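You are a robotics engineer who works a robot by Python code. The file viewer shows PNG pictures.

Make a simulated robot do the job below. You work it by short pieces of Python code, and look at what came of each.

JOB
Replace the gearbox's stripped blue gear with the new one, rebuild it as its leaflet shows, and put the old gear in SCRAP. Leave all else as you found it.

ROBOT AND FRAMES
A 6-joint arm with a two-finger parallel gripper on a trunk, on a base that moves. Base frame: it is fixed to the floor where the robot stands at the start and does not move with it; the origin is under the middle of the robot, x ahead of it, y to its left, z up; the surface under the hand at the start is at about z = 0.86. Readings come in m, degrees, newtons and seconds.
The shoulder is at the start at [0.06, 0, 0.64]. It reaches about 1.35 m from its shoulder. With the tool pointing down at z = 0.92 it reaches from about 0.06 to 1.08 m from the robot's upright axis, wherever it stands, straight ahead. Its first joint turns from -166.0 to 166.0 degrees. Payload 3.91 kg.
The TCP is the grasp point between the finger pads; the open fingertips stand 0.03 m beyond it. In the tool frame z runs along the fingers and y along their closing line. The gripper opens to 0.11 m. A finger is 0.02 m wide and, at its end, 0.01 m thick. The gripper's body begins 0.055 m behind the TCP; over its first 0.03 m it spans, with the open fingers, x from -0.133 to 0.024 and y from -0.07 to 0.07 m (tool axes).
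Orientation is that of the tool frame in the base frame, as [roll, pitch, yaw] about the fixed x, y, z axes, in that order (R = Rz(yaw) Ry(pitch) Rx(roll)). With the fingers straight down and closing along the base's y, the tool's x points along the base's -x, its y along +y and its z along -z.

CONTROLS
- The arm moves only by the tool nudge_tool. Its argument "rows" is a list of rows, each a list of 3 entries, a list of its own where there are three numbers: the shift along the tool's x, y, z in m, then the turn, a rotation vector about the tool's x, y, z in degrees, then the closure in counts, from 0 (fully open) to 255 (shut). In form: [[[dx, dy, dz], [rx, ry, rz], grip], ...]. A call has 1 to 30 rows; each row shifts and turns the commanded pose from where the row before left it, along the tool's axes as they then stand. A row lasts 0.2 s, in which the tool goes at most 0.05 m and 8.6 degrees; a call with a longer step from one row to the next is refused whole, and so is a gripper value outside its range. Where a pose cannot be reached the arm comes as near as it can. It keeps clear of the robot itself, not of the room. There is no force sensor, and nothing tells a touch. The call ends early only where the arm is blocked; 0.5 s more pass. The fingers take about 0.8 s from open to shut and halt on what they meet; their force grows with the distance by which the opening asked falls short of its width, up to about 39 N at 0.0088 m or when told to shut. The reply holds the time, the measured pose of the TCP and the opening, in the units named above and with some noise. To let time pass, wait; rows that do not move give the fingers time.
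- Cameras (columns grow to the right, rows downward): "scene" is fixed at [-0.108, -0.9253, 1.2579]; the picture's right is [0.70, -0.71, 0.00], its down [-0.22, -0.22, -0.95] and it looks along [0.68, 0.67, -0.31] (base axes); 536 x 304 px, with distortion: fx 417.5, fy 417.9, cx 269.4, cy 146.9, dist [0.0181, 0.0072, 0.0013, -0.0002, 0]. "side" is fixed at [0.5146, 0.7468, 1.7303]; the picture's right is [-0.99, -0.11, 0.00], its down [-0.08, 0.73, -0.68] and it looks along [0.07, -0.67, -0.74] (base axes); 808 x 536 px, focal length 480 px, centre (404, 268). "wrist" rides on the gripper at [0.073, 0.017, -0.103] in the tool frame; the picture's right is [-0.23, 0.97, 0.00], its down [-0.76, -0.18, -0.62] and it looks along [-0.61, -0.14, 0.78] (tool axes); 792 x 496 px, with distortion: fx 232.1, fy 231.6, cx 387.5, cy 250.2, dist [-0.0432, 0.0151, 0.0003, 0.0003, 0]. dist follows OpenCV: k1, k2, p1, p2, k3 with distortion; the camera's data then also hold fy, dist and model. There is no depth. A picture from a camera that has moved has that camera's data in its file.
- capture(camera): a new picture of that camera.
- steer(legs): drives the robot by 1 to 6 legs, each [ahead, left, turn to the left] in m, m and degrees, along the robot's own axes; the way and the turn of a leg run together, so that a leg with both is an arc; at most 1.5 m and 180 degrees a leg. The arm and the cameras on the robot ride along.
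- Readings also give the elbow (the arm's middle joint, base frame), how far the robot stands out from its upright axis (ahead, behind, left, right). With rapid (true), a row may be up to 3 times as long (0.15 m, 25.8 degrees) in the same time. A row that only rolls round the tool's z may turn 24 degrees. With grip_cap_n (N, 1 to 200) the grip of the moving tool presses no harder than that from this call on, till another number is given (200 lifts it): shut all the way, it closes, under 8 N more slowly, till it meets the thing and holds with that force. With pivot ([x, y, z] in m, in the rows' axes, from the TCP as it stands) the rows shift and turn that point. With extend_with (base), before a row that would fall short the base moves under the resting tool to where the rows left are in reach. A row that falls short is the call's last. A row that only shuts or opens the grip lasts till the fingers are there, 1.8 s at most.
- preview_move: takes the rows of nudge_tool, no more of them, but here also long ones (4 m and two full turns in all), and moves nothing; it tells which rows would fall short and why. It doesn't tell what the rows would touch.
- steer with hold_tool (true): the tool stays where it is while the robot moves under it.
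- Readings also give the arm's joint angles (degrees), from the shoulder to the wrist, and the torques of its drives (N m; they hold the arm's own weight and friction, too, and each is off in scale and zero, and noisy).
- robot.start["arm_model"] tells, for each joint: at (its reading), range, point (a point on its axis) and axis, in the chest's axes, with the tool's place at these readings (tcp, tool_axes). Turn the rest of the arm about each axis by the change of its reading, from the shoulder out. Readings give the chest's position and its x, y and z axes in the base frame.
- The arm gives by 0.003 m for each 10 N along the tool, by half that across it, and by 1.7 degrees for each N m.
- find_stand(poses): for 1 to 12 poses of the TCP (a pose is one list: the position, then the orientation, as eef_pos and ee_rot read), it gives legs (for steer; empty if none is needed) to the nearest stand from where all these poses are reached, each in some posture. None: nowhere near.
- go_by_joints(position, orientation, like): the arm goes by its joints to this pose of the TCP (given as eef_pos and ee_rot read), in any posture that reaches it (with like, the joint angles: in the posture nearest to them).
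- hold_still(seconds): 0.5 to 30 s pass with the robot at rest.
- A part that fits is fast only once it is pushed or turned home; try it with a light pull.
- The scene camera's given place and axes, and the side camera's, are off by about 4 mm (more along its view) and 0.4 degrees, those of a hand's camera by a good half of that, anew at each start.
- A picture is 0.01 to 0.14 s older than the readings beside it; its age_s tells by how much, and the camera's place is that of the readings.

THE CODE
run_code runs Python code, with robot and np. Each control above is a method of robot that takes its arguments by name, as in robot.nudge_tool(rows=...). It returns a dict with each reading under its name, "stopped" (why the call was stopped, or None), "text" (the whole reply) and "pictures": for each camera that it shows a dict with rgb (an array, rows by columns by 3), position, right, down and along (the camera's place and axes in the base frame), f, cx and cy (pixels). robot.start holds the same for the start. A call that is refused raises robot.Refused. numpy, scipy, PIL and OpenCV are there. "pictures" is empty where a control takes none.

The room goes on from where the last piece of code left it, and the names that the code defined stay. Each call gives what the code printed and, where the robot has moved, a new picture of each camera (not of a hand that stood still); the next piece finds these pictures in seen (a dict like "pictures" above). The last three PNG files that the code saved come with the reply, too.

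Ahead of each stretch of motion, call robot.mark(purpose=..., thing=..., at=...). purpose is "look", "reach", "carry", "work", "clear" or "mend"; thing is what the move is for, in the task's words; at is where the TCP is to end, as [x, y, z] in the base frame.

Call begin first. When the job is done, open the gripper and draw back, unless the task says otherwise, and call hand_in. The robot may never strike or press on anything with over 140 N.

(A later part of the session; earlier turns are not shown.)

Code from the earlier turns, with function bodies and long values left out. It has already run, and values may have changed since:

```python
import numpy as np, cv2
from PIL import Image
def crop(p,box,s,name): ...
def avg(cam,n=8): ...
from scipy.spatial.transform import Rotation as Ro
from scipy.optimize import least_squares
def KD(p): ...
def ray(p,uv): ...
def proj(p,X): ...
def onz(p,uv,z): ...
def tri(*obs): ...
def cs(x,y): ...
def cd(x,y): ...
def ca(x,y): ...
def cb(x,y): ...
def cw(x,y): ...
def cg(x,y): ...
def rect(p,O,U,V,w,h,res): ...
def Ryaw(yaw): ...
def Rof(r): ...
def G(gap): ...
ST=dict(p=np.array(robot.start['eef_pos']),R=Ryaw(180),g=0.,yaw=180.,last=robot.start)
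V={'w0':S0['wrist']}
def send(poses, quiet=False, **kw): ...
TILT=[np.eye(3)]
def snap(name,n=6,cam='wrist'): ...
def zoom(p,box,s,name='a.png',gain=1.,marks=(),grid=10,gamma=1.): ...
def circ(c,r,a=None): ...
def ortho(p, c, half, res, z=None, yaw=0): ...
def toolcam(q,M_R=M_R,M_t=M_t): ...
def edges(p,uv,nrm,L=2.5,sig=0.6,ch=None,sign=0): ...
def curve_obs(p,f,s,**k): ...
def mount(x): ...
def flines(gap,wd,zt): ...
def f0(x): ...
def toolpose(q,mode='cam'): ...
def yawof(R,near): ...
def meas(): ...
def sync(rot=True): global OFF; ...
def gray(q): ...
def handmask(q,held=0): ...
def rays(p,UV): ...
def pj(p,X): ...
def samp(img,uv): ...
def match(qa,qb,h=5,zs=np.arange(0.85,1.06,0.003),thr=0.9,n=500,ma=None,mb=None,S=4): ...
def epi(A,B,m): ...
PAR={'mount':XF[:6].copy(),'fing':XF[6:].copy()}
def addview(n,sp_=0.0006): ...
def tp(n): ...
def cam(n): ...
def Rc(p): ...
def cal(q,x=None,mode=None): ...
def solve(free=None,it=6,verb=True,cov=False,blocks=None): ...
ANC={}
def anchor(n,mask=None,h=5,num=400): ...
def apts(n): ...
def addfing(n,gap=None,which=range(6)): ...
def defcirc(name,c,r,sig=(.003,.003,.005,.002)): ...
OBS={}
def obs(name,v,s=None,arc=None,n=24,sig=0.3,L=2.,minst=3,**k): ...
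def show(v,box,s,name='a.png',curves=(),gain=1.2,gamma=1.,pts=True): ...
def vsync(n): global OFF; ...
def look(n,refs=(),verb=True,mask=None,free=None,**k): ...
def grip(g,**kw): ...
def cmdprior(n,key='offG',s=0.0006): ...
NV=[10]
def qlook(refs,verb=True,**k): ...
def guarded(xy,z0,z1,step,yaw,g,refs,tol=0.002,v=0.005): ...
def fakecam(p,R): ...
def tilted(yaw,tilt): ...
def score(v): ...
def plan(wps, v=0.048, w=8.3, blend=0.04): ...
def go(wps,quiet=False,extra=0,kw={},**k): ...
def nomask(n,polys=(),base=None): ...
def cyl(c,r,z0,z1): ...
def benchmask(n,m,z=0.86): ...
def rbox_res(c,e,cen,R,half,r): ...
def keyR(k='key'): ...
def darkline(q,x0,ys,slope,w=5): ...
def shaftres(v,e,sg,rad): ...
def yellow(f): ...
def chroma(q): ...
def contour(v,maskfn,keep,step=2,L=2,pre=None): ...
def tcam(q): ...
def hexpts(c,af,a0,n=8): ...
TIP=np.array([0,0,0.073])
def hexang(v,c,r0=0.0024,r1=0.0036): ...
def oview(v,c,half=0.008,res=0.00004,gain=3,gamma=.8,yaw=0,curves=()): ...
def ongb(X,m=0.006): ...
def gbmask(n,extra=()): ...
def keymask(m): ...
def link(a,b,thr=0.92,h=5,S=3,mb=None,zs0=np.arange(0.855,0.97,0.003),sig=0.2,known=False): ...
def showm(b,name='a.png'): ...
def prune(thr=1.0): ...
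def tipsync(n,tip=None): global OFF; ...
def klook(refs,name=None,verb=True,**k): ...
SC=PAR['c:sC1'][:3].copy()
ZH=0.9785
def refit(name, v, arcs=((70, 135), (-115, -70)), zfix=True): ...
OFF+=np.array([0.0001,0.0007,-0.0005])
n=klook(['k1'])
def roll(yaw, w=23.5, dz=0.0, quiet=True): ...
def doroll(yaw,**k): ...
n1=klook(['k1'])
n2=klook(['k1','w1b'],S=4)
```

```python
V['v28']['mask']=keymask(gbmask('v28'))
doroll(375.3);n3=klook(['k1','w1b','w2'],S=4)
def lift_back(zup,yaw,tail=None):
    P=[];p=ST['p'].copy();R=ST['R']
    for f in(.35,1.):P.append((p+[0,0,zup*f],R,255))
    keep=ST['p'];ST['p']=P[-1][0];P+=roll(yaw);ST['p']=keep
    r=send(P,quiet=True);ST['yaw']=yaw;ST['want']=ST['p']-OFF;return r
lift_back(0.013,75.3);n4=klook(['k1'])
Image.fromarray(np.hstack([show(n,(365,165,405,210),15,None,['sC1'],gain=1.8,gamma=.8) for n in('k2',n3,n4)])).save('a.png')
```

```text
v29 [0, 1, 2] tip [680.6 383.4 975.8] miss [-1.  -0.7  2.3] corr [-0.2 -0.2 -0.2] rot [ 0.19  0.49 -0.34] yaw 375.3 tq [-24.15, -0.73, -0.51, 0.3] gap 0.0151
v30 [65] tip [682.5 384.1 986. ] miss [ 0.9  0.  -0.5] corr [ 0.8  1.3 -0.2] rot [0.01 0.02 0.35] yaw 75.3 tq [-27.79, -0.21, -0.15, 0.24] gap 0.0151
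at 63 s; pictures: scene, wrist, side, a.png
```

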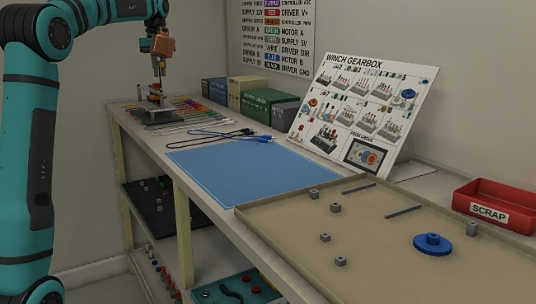

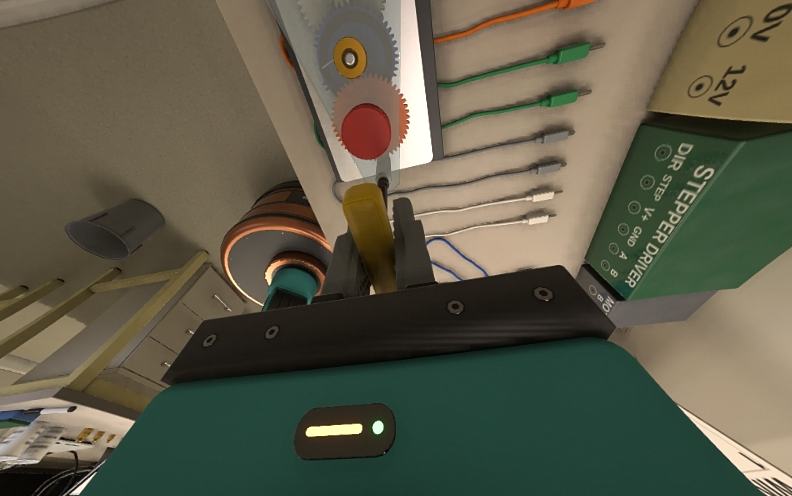

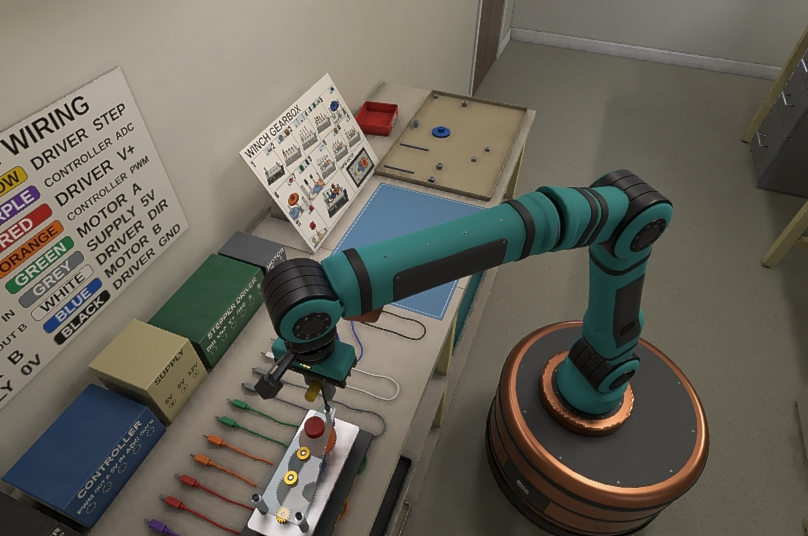

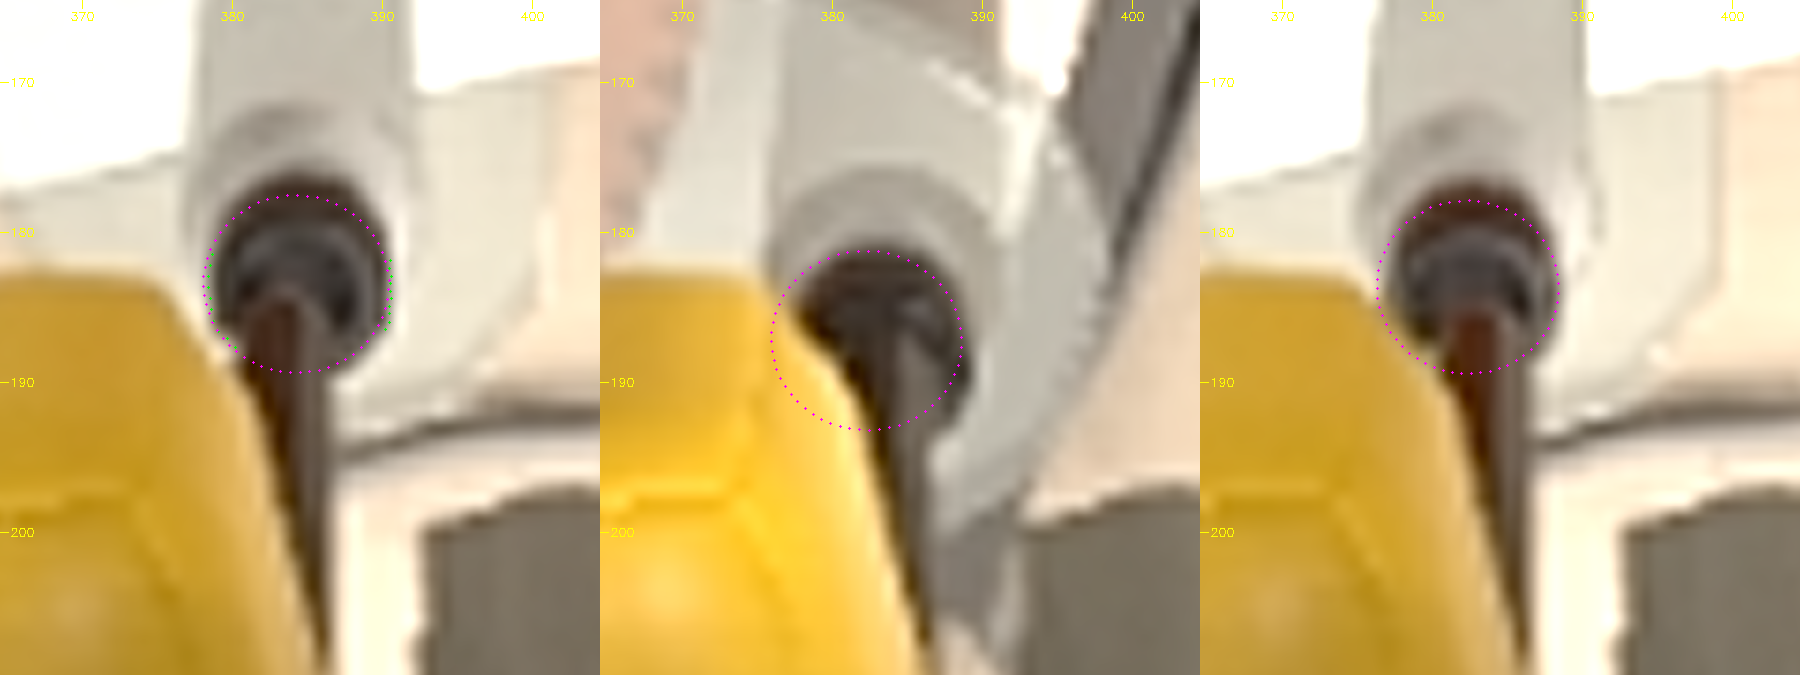

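```python
def tipof(n): p,R=tp(n);return p+R@TIP
def enter(S,n,yaw,refs,pre=0.0012,gain=0.85,zexp=None):
    # S: dict(xy, zb) ; n: hover view
    global OFF
    t=tipof(n);w=ST['want']-[0,0,TIP[2]];OFF-=gain*(t-w)*[1,1,.5]
    zb=S['zb'] if zexp is None else zexp
    go([([*S['xy'],zb+0.0045+TIP[2]],yaw,255,0.003),([*S['xy'],zb-pre+TIP[2]],yaw,255,0.002)],quiet=True,blend=0.001)
    m=klook(refs);return m
def wiggle(S,yaw,refs,r=0.0012,dy=8):
    p=ST['p'].copy();P=[]
    for i,a in enumerate(np.radians(np.arange(0,361,60))):
        P.append((p+r*np.array([np.cos(a),np.sin(a),0]),TILT[0]@Ryaw(yaw+dy*[.5,1,.3,-.5,-1,-.3,0][i]),255))
    P.append((p,TILT[0]@Ryaw(yaw),255));send(P,quiet=True);return klook(refs)
SCR={'C':dict(xy=np.array([0.6816,0.3835]),zb=0.9751,log=[0.9753],turn=300)}
def stroke(S,yaw0,yaw1,up=0.0085):
    P=roll(yaw1);ST['yaw']=yaw1;send(P,quiet=True)
    tq=ST['last']['joint torques'];lift_back(up,yaw0);return tq
S=SCR['C'];S['zb']=0.9759
m=enter(S,n4,69.3,['k1'])
show(m,(365,165,405,210),15,'a.png',['sC1'],gain=1.8,gamma=.8)
```

```text
v31 [53] tip [681.5 383.  979.8] miss [-0.1 -0.5  5.1] corr [ 1.2  1.4 -0.1] rot [-0.15  0.08  0.06] yaw 69.3 tq [-21.98, -0.2, 0.02, 0.35] gap 0.0151
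at 65 s; pictures: scene, wrist, side, a.png
```

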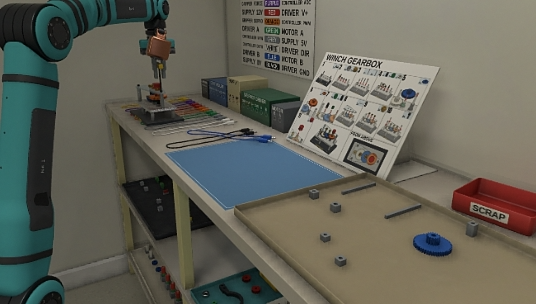

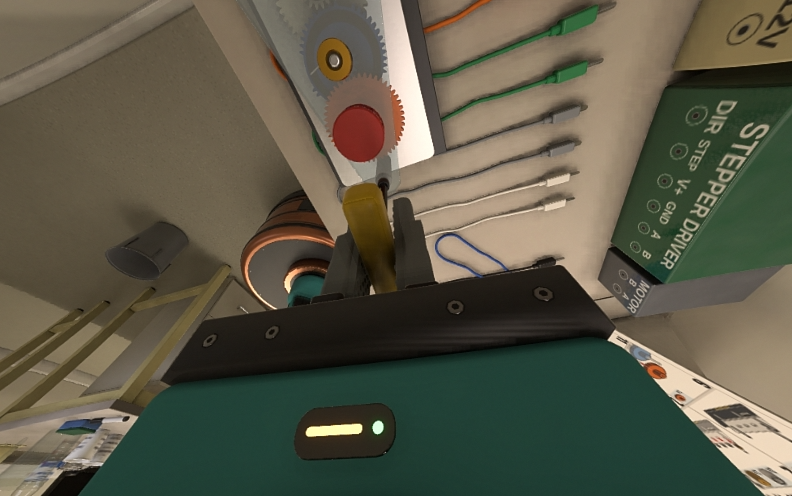

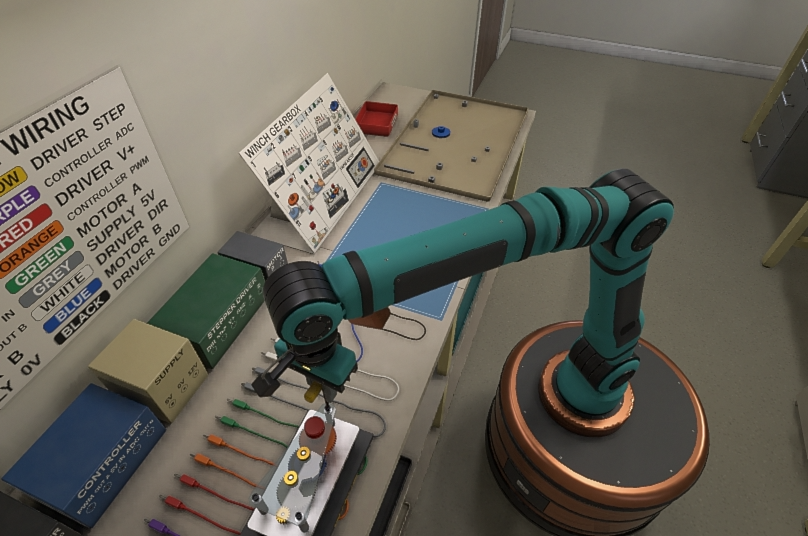

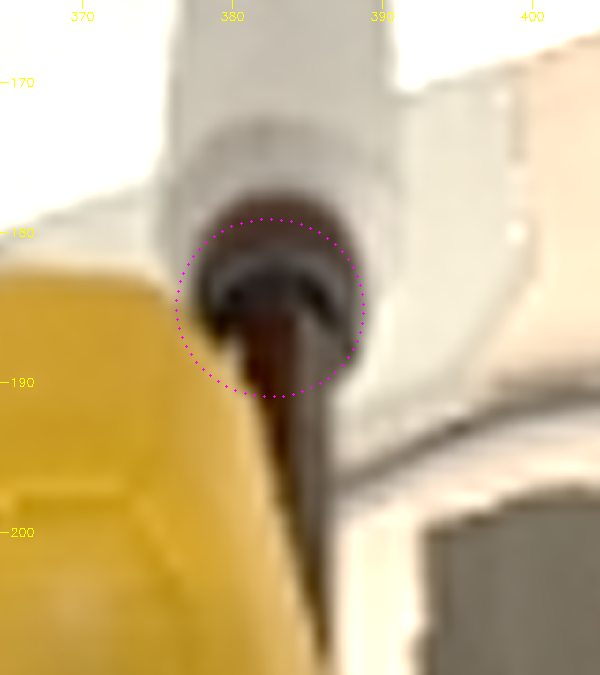

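```python
S['xy']=np.array([0.6816,0.3840]);OFF[1]+=0.0005
zc=lambda z:z+TIP[2]
go([([*S['xy'],zc(0.9788)],69.3,255,0.003),([*S['xy'],zc(0.9778)],75.3,255,0.001),([*S['xy'],zc(0.9750)],72.3,255,0.0015)],quiet=True,w=4,blend=0.0003)
m=klook(['k1'])
show(m,(365,165,405,210),15,'a.png',['sC1'],gain=1.8,gamma=.8)
```

```text
v32 [58] tip [681.9 384.4 975.9] miss [0.3 0.4 0.9] corr [ 1.1  0.7 -0.2] rot [0.09 0.24 0.39] yaw 72.3 tq [-25.93, -0.18, 0.72, 0.26] gap 0.0151
at 66 s; pictures: scene, wrist, side, a.png
```

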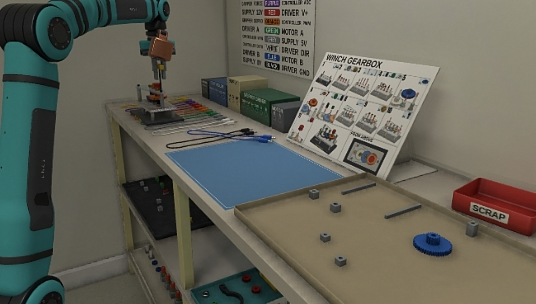

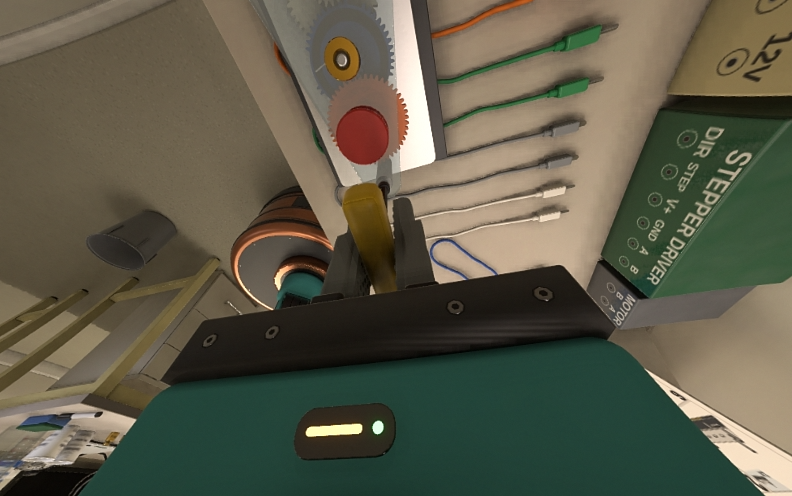

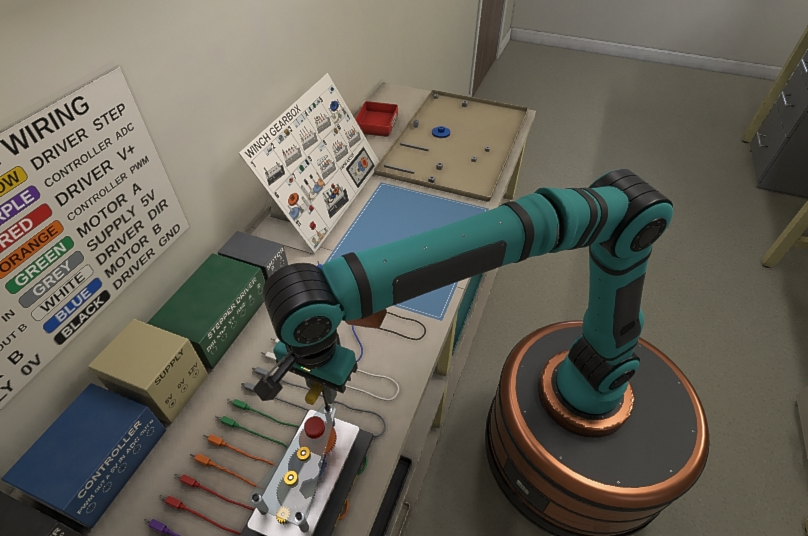

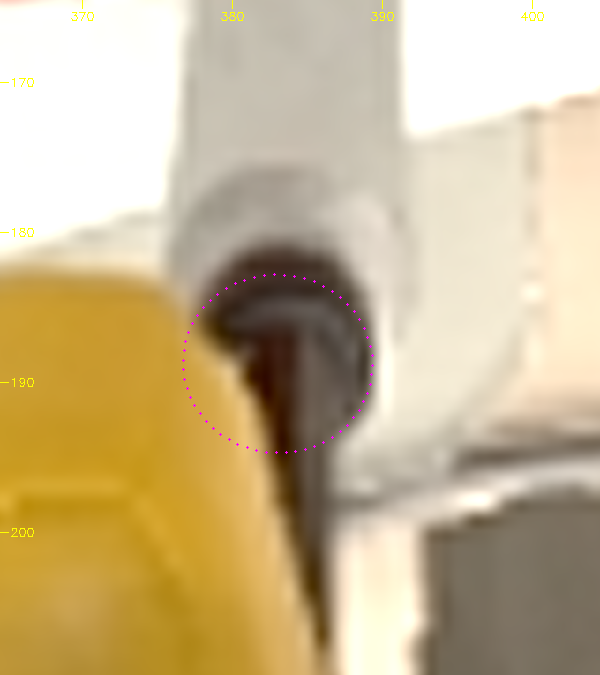

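```python
S['log'].append(0.9759);S['xy']=np.array([0.6817,0.3839]);S['zb']=0.9759
def stroke(S,yaw0,yaw1,up=0.0085,shift=None):
    P=[]
    if shift is not None:
        P=[(ST['p']+shift,ST['R'],255)]
    keep=ST['p']
    if P: ST['p']=P[0][0]
    P+=roll(yaw1);ST['p']=keep;send(P,quiet=True);ST['yaw']=yaw1
    tq=ST['last']['joint torques'];lift_back(up,yaw0);print('  end of stroke tq',tq[3:]);return tq
OFF+=np.array([-0.0005,-0.0003,0])
stroke(S,71.3,375.3,shift=np.array([-0.0005,-0.0003,0]));n=klook(['k1'])
def enter(S,n,yaw,refs,pre=0.0009,gain=0.8,bias=np.array([0.0002,0.0004,0]),dyaw=4):
    global OFF
    t=tipof(n);w=ST['want']-[0,0,TIP[2]];OFF-=gain*(t-w-bias)*[1,1,.4]
    zb=S['zb'];xy=S['xy']
    go([([*xy,zc(zb+0.0048)],yaw-dyaw*.5,255,0.002),([*xy,zc(zb+0.0025)],yaw+dyaw,255,0.0012),([*xy,zc(zb-pre)],yaw,255,0.002)],quiet=True,blend=0.0003,w=5)
    return klook(refs)
S['zb']+=0.0008
m=enter(S,n,71.3,['k1'])
```

```text
end of stroke tq [-24.3, 0.28, 1.35, 0.27]
v33 [55] tip [681.  384.2 982.9] miss [-0.6  0.2 -0.6] corr [0.7 1.3 0.3] rot [-0.03 -0.02  0.1 ] yaw 71.3 tq [-28.9, -0.04, 0.16, 0.18] gap 0.0151
v34 [34] tip [682.4 384.7 976.9] miss [0.7 0.8 1.1] corr [ 1.   1.7 -0.3] rot [0.06 0.01 0.26] yaw 71.3 tq [-26.16, -0.15, 0.66, 0.08] gap 0.0151
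at 75 s; pictures: scene, wrist, side
```

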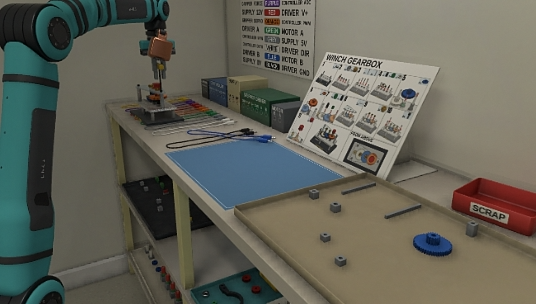

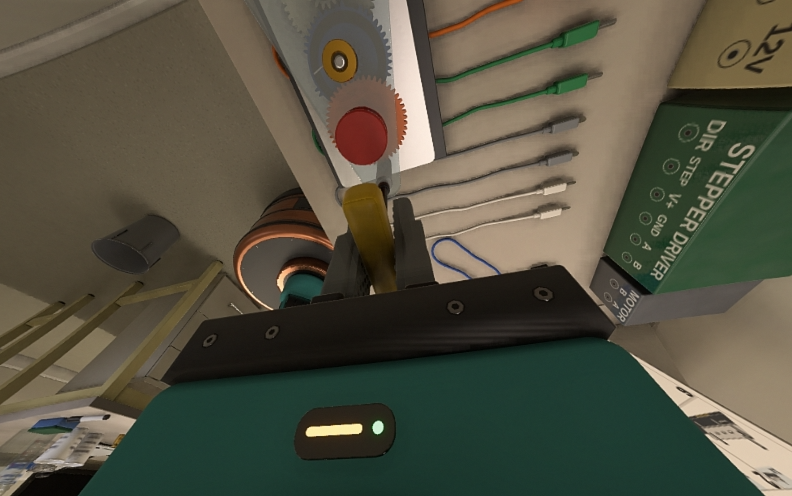

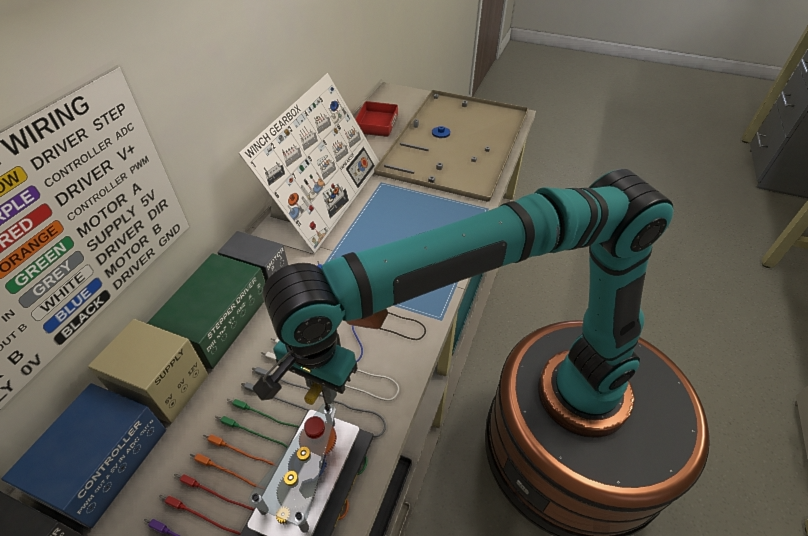

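```python
def handle_state(n):
    q=V[n];c=chroma(q)
    top,_=edges(c,np.c_[np.arange(356,374.,2),np.interp(np.arange(356,374.,2),[356,366,374],[184.5,182.5,182.5])],np.tile([0.,1],(9,1)),L=3)
    lf,_=edges(c,np.c_[np.full(4,342.5),np.arange(200,208.,2)],np.tile([1.,0],(4,1)),L=3)
    return round(top[:,1].mean(),2),round(lf[:,0].mean(),2)
for n in('t7b','k1','k2','v26','v27','v28','v29','v30','v31','v32','v33','v34'): print(n,handle_state(n))
Image.fromarray(np.hstack([show(n,(335,165,405,230),8,None,['sC1'],gain=1.8,gamma=.8) for n in('v30','v33','v34')])).save('a.png')
showm('v34','b.png')
```

```text
t7b (np.float64(183.19), np.float64(342.17))
k1 (np.float64(183.29), np.float64(341.85))
k2 (np.float64(183.28), np.float64(342.18))
v26 (np.float64(183.3), np.float64(342.45))
v27 (np.float64(183.3), np.float64(342.25))
v28 (np.float64(183.31), np.float64(341.92))
v29 (np.float64(183.31), np.float64(342.32))
v30 (np.float64(183.22), np.float64(342.42))
v31 (np.float64(183.21), np.float64(342.38))
v32 (np.float64(182.99), np.float64(342.58))
v33 (np.float64(183.24), np.float64(342.5))
v34 (np.float64(183.03), np.float64(342.62))
at 75 s; pictures: a.png, b.png
```

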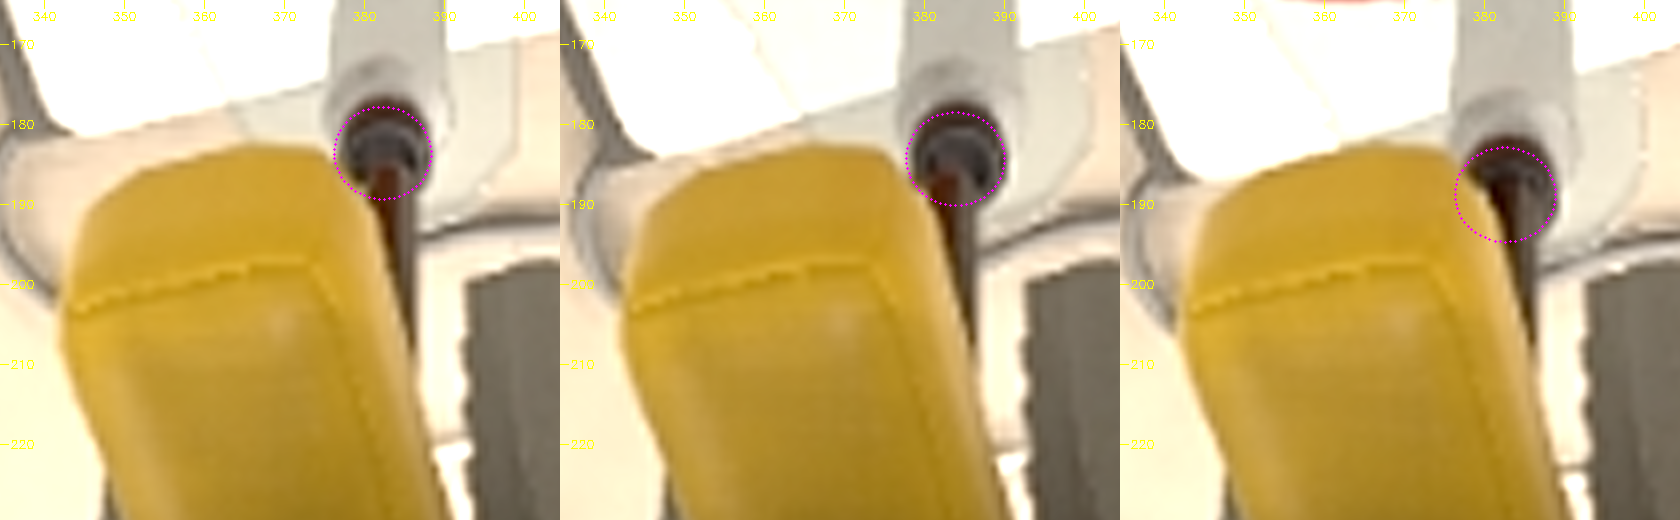

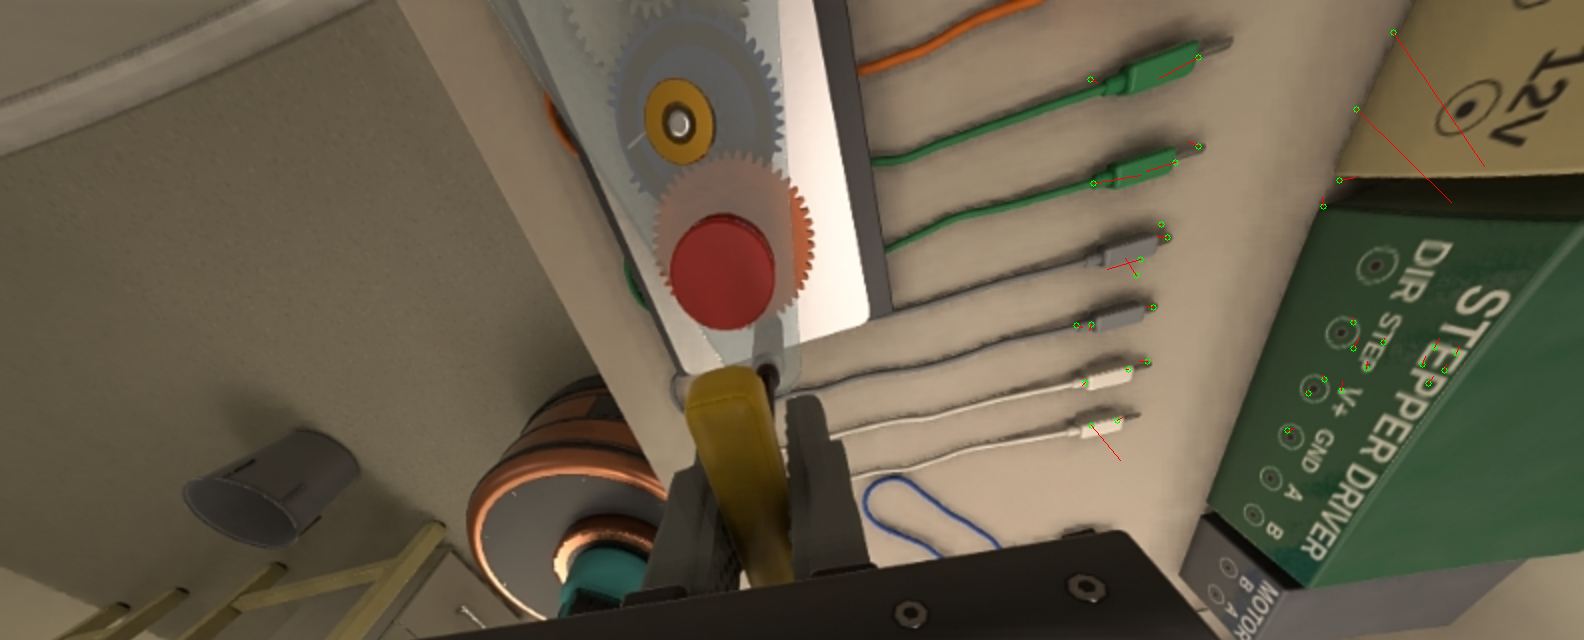

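```python
def klook(refs,name=None,verb=True,maskf=None,**k):
    NV[0]+=1;n=name or 'v%d'%NV[0];q=snap(n);addview(n);q['mask']=keymask(gbmask(n)) if maskf is None else maskf(n)
    c=[link(a,n,known=True,S=6) for a in refs[:1]]
    if sum(c): solve(free=['v:'+n],verb=False,it=4)
    c=[link(a,n,known=True,S=2) for a in refs]
    if sum(c): solve(free=['v:'+n],verb=False,it=4)
    p,R=tp(n);t=p+R@TIP;w=ST['want']-[0,0,TIP[2]]
    if verb: print(n,c,'tip',np.round(t*1e3,1),'miss',np.round((t-w)*1e3,1),'corr',np.round(PAR['v:'+n][3:]*1e3,1),'rot',np.round(Ro.from_matrix(R@Ryaw(ST['yaw']).T).as_rotvec(degrees=True),2),'yaw',round(ST['yaw'],1),'tq',ST['last']['joint torques'][3:],'gap',ST['last']['finger_gap'])
    return n
KEEP={'w0','w1b','w2','w3','w4','w5','w6','k1','k2','v21','v22','t1','t2','t3','t4'}
def mapsolve(**k): return solve(blocks=lambda key:not(key[0]=='m' and key[2] not in KEEP),**k)
def newanchor(n,others,mask=None,**k):
    KEEP.add(n);anchor(n,mask=(benchmask(n,V[n]['mask'].copy()) if mask is None else mask));KEEP.update(others)
    print(n,len(ANC[n]['U']),[link(n,b,**k) for b in others])
newanchor('v33',['k1','v28','w1b','v27'],sig=.25)
link('k1','v33',S=2);link('k1','v28',S=3);link('k1','v27',S=2)
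mapsolve(it=3);prune();mapsolve(it=3)
for v in('v26','v30','v32','v33','v34'):
    if v!='v33':link('v33',v,known=True)
    link('k1',v,known=True);solve(free=['v:'+v],verb=False);print(v,np.round(tipof(v)*1e3,1))
print(PAR['c:sC1'],PAR['mount'])
```

```text
v33 147 [126, 12, 66, 96]
rms 0.525 N 1123 m 7079
rms 0.513 N 1123 m 7039
v26 [681.3 382.8 975.2]
v30 [682.1 383.4 985.7]
v32 [681.4 383.5 975.8]
v33 [680.5 383.4 982.8]
v34 [681.7 383.8 976.7]
[0.6814 0.384  0.9783 0.0049] [-0.0028  0.0033 -0.0002 -0.0021  0.0019  0.0047]
at 75 s; pictures: none, as the robot has not moved
```

```python
KR=['v33','k1']
S['xy']=np.array([0.6814,0.3836]);S['zb']=0.9767;S['log']=[0.9752,0.9758,0.9767]
OFF+=np.array([0.0003,0.0003,0])  # same command, new map coordinates
def cycle(S,refs,y0=71.3,y1=375.3,rise=0.00083,up=0.0085):
    global OFF
    tq=ST['last']['joint torques']
    stroke(S,y0,y1,up=up);n=klook(refs);S['zb']+=rise
    m=enter(S,n,y0,refs,bias=np.array([0,0.0002,0]),gain=0.7);z=tipof(m)[2]
    if z-S['zb']>0.0018:
        print('NOT IN');return False,m
    S['log'].append(round(z,4));d=z-S['zb'];S['zb']=z;return True,m
for i in range(2):
    ok,m=cycle(S,KR)
    if not ok or S['log'][-1]-S['log'][-2]<0.0003: break
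print(S['log'])
show(m,(365,165,405,210),15,'a.png',['sC1'],gain=1.8,gamma=.8)
```

```text
end of stroke tq [-24.41, -0.31, 0.76, 0.33]
v35 [129, 101] tip [681.3 383.  984.5] miss [-0.1 -0.6  0.2] corr [ 0.7  0.8 -0.6] rot [0.09 0.3  0.32] yaw 71.3 tq [-27.76, -0.12, 0.1, 0.25] gap 0.0151
v36 [126, 99] tip [681.3 383.9 977.5] miss [-0.1  0.3  0.9] corr [-0.2  0.8 -0.3] rot [0.12 0.15 0.44] yaw 71.3 tq [-26.74, -0.14, 0.77, 0.25] gap 0.0151
  end of stroke tq [-24.86, 0.05, -0.54, 0.41]
v37 [130, 101] tip [681.3 384.3 985.2] miss [-0.1  0.7  0.1] corr [ 0.4  0.7 -0.6] rot [0.23 0.37 0.01] yaw 71.3 tq [-28.11, -0.05, 0.05, 0.2] gap 0.0151
v38 [126, 97] tip [681.4 383.9 978.2] miss [0.  0.3 0.7] corr [ 0.5  0.7 -0.3] rot [-0.26  0.42  0.29] yaw 71.3 tq [-27.53, -0.06, -0.21, 0.12] gap 0.0151
[0.9752, 0.9758, 0.9767, np.float64(0.9775), np.float64(0.9782)]
at 92 s; pictures: scene, wrist, side, a.png
```

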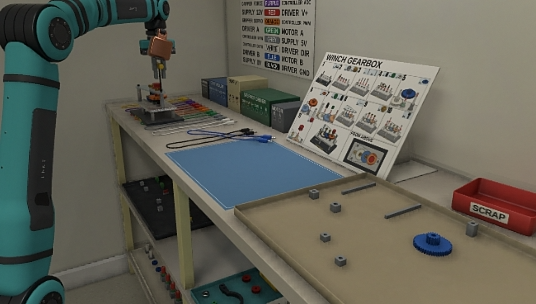

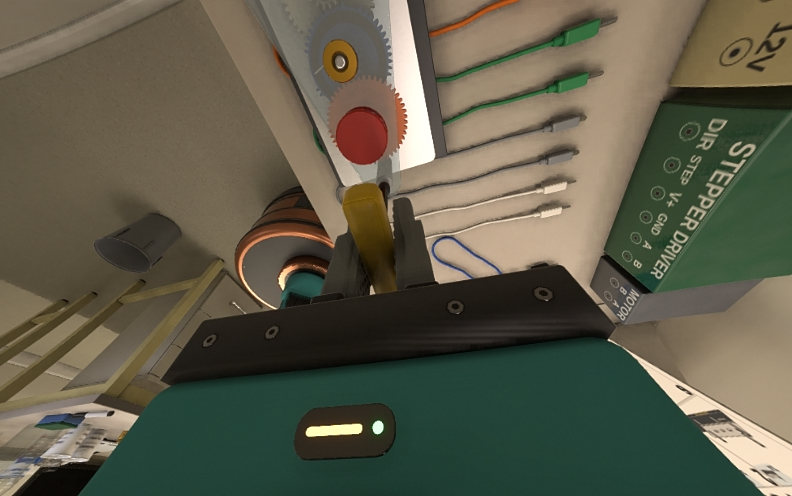

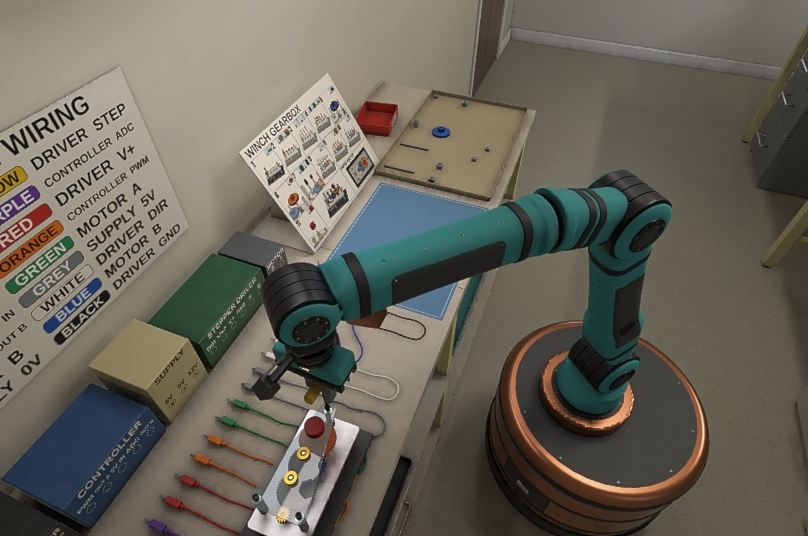

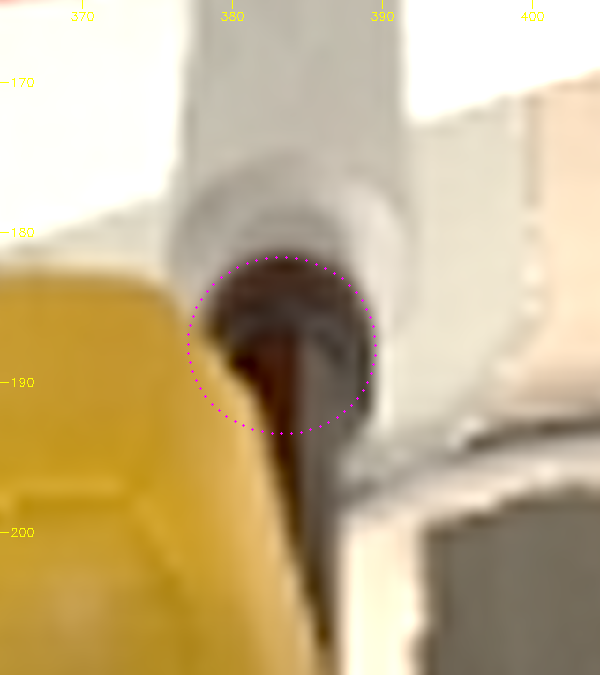

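```python
def cycle(S,refs,y0=71.3,y1=375.3,rise=0.00083,up=0.0085,pre=0.0012):
    stroke(S,y0,y1,up=up);n=klook(refs);S['zb']+=rise
    m=enter(S,n,y0,refs,bias=np.array([0,0.0,0]),gain=0.7,pre=pre);z=float(tipof(m)[2])
    if z-S['zb']>0.0018:
        print('NOT IN');return False,m
    S['log'].append(round(z,4));S['zb']=z;return True,m
S['xy']=np.array([0.6814,0.3838])
for i in range(3):
    ok,m=cycle(S,KR)
    if not ok or S['log'][-1]-S['log'][-2]<0.0005: break
print(S['log'])
show(m,(365,165,405,210),15,'a.png',['sC1'],gain=1.8,gamma=.8)
```

```text
end of stroke tq [-26.62, 0.13, -0.07, 0.35]
v39 [129, 102] tip [681.8 383.8 985.5] miss [ 0.4  0.2 -0.5] corr [ 0.3  0.3 -0.5] rot [-0.13  0.27  0.41] yaw 71.3 tq [-28.68, -0.26, 0.03, 0.11] gap 0.0151
v40 [126, 96] tip [680.9 383.7 979.1] miss [-0.5 -0.1  1.3] corr [-0.1  0.2 -0.3] rot [-0.1   0.14 -0.04] yaw 71.3 tq [-25.49, -0.36, 0.14, 0.23] gap 0.0151
  end of stroke tq [-27.59, 0.01, -0.05, 0.23]
v41 [129, 101] tip [681.1 383.8 986.8] miss [-0.3  0.   0.5] corr [ 0.7  0.6 -0.9] rot [0.24 0.39 0.39] yaw 71.3 tq [-28.65, -0.15, 0.06, 0.29] gap 0.0151
v42 [127, 97] tip [681.  384.  979.3] miss [-0.4  0.2  0.5] corr [1.  0.4 0. ] rot [-0.07  0.5   0.38] yaw 71.3 tq [-28.05, -0.09, -0.2, 0.34] gap 0.0151
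[0.9752, 0.9758, 0.9767, np.float64(0.9775), np.float64(0.9782), 0.9791, 0.9793]
at 109 s; pictures: scene, wrist, side, a.png
```

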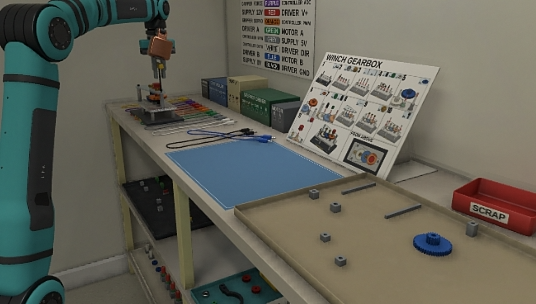

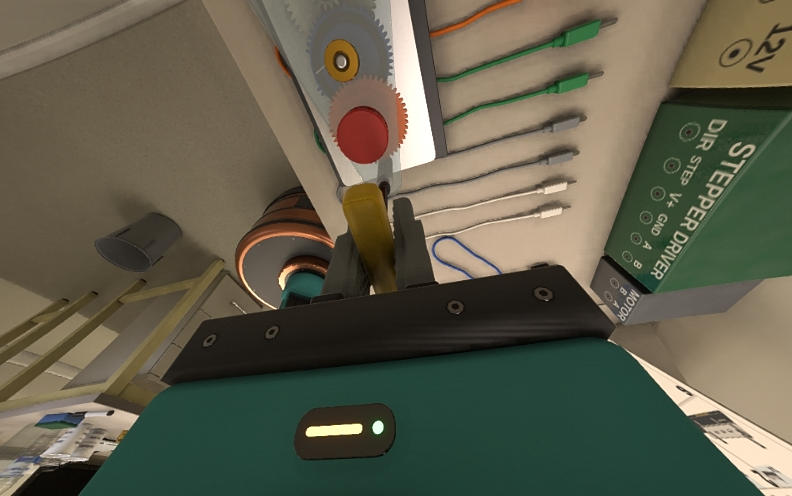

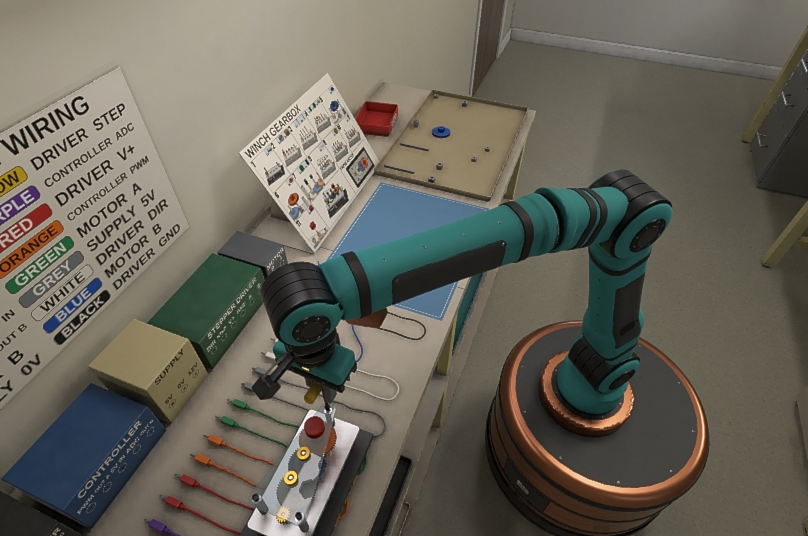

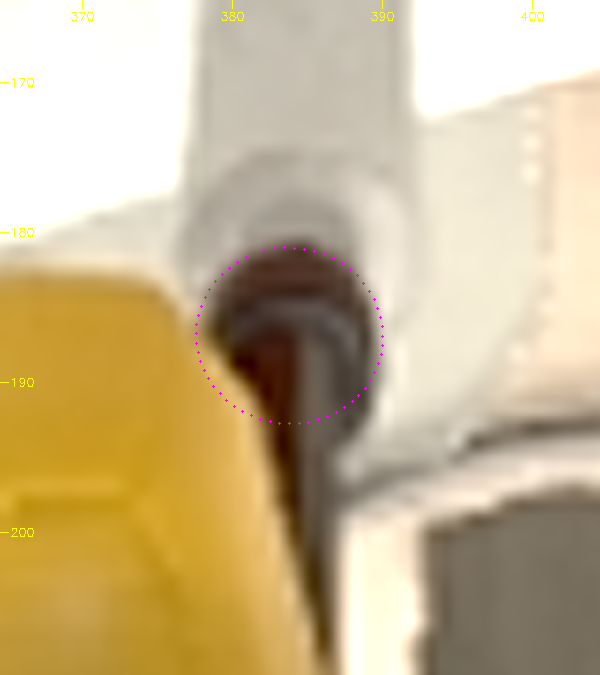

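```python
go([([*S['xy'],zc(0.9772)],71.3,255,0.001)],quiet=True);m=klook(KR)
def sview(n,c,half=0.012,gain=1.6): return oview(n,np.array(c),half=half,res=0.00006,gain=gain,yaw=-14.5+90)
Image.fromarray(np.hstack([sview(v,[0.6814,0.3838,0.974]) for v in('v30','v37','v39','v41')])).save('a.png')
```

```text
v43 [127, 97] tip [680.8 383.9 979.2] miss [-0.6  0.1  2. ] corr [ 0.5  0.4 -0. ] rot [-0.04  0.43 -0.08] yaw 71.3 tq [-26.05, -0.31, -0.27, 0.24] gap 0.0151
at 110 s; pictures: scene, wrist, side, a.png
```

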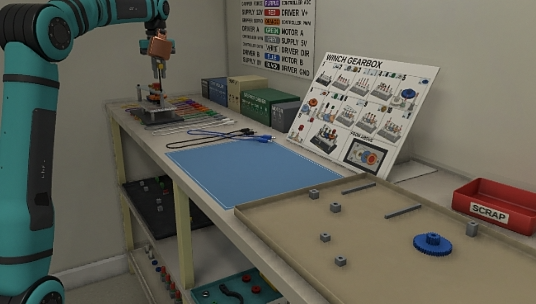

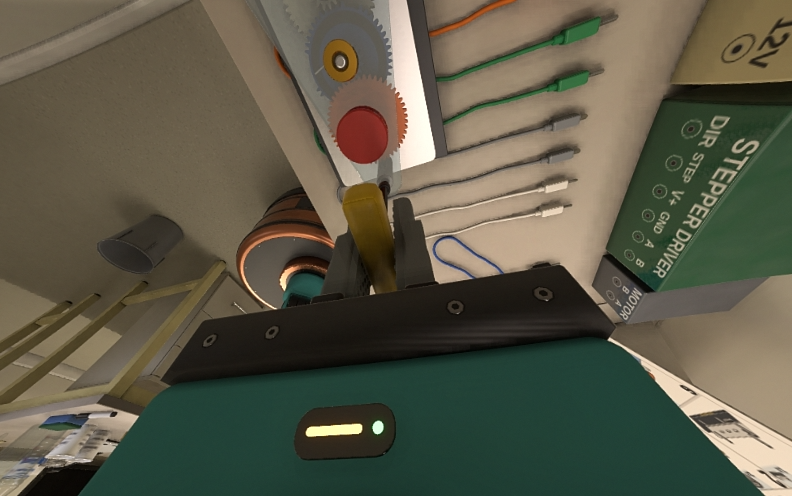

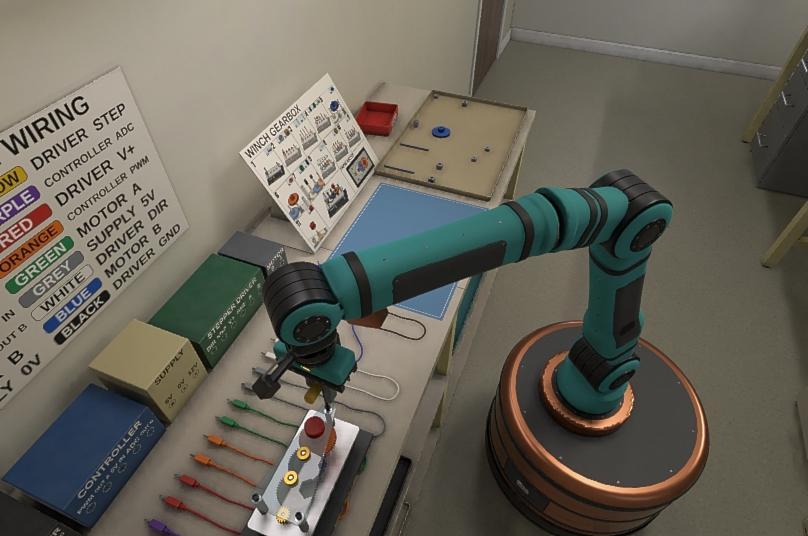

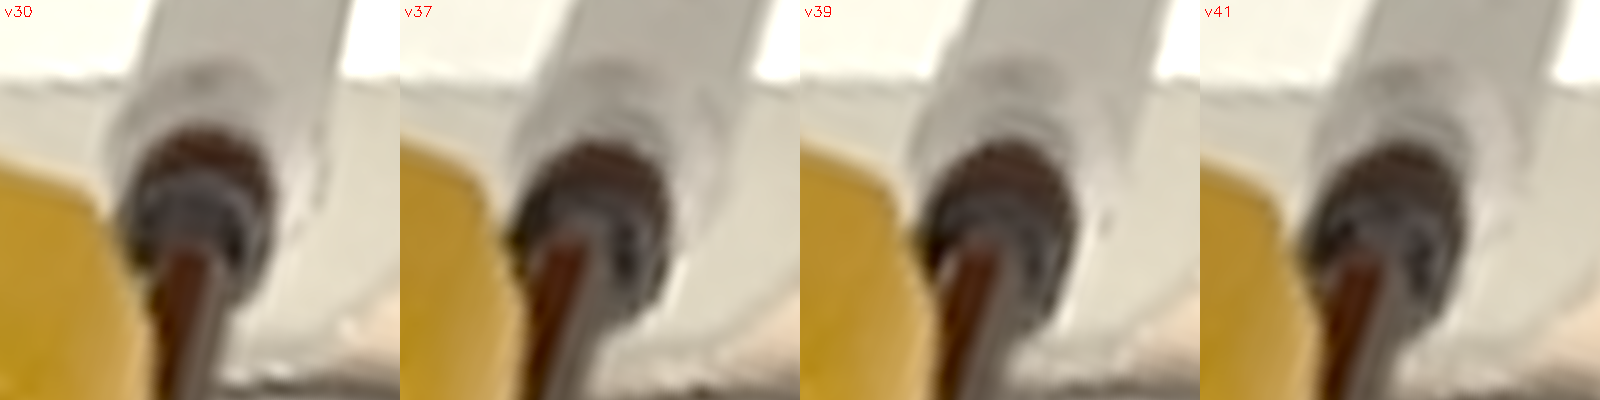

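```python
SB=PAR['c:sB'][:3]+[0.001,-0.0005,0];SA=PAR['c:sA'][:3]+[0.001,-0.0005,0];print(SA,SB)
robot.mark(purpose='reach',thing='screw at the motor end, near side (with the key)',at=[SB[0],SB[1],1.048])
go([([*S['xy'],zc(0.99)],71.3,255,0.006),([*S['xy'],zc(1.025)],71.3,255,0.02),([SB[0],SB[1]-0.02,zc(1.022)],75.3,255,0.035),([SB[0],SB[1],zc(1.003)],75.3,255,0.012)],blend=0.015)
n=klook(['k1','v33','w1b'],'k3')
show(n,(340,130,480,230),10,'a.png',['sA','sB'],gain=1.5,gamma=.8)
```

```text
[0.7563 0.5323 0.979 ] [0.6878 0.5502 0.979 ]
n 11 t 112.8 pos [ 688.1  549.5 1076.7] miss [ 0.3 -0.7  0.7] rot [ 0.15  0.42 -0.05] gap 0.0151 j7 145.8 tq [1.67, -45.57, -0.36, -27.61, -0.05, -0.12, 0.23]
k3 [62, 60, 56] tip [ 687.3  548.9 1002.8] miss [-0.5 -1.4 -0.2] corr [-0.3 -0.7 -0.9] rot [0.09 0.4  0.07] yaw 75.3 tq [-27.61, -0.05, -0.12, 0.23] gap 0.0151
at 113 s; pictures: scene, wrist, side, a.png
```

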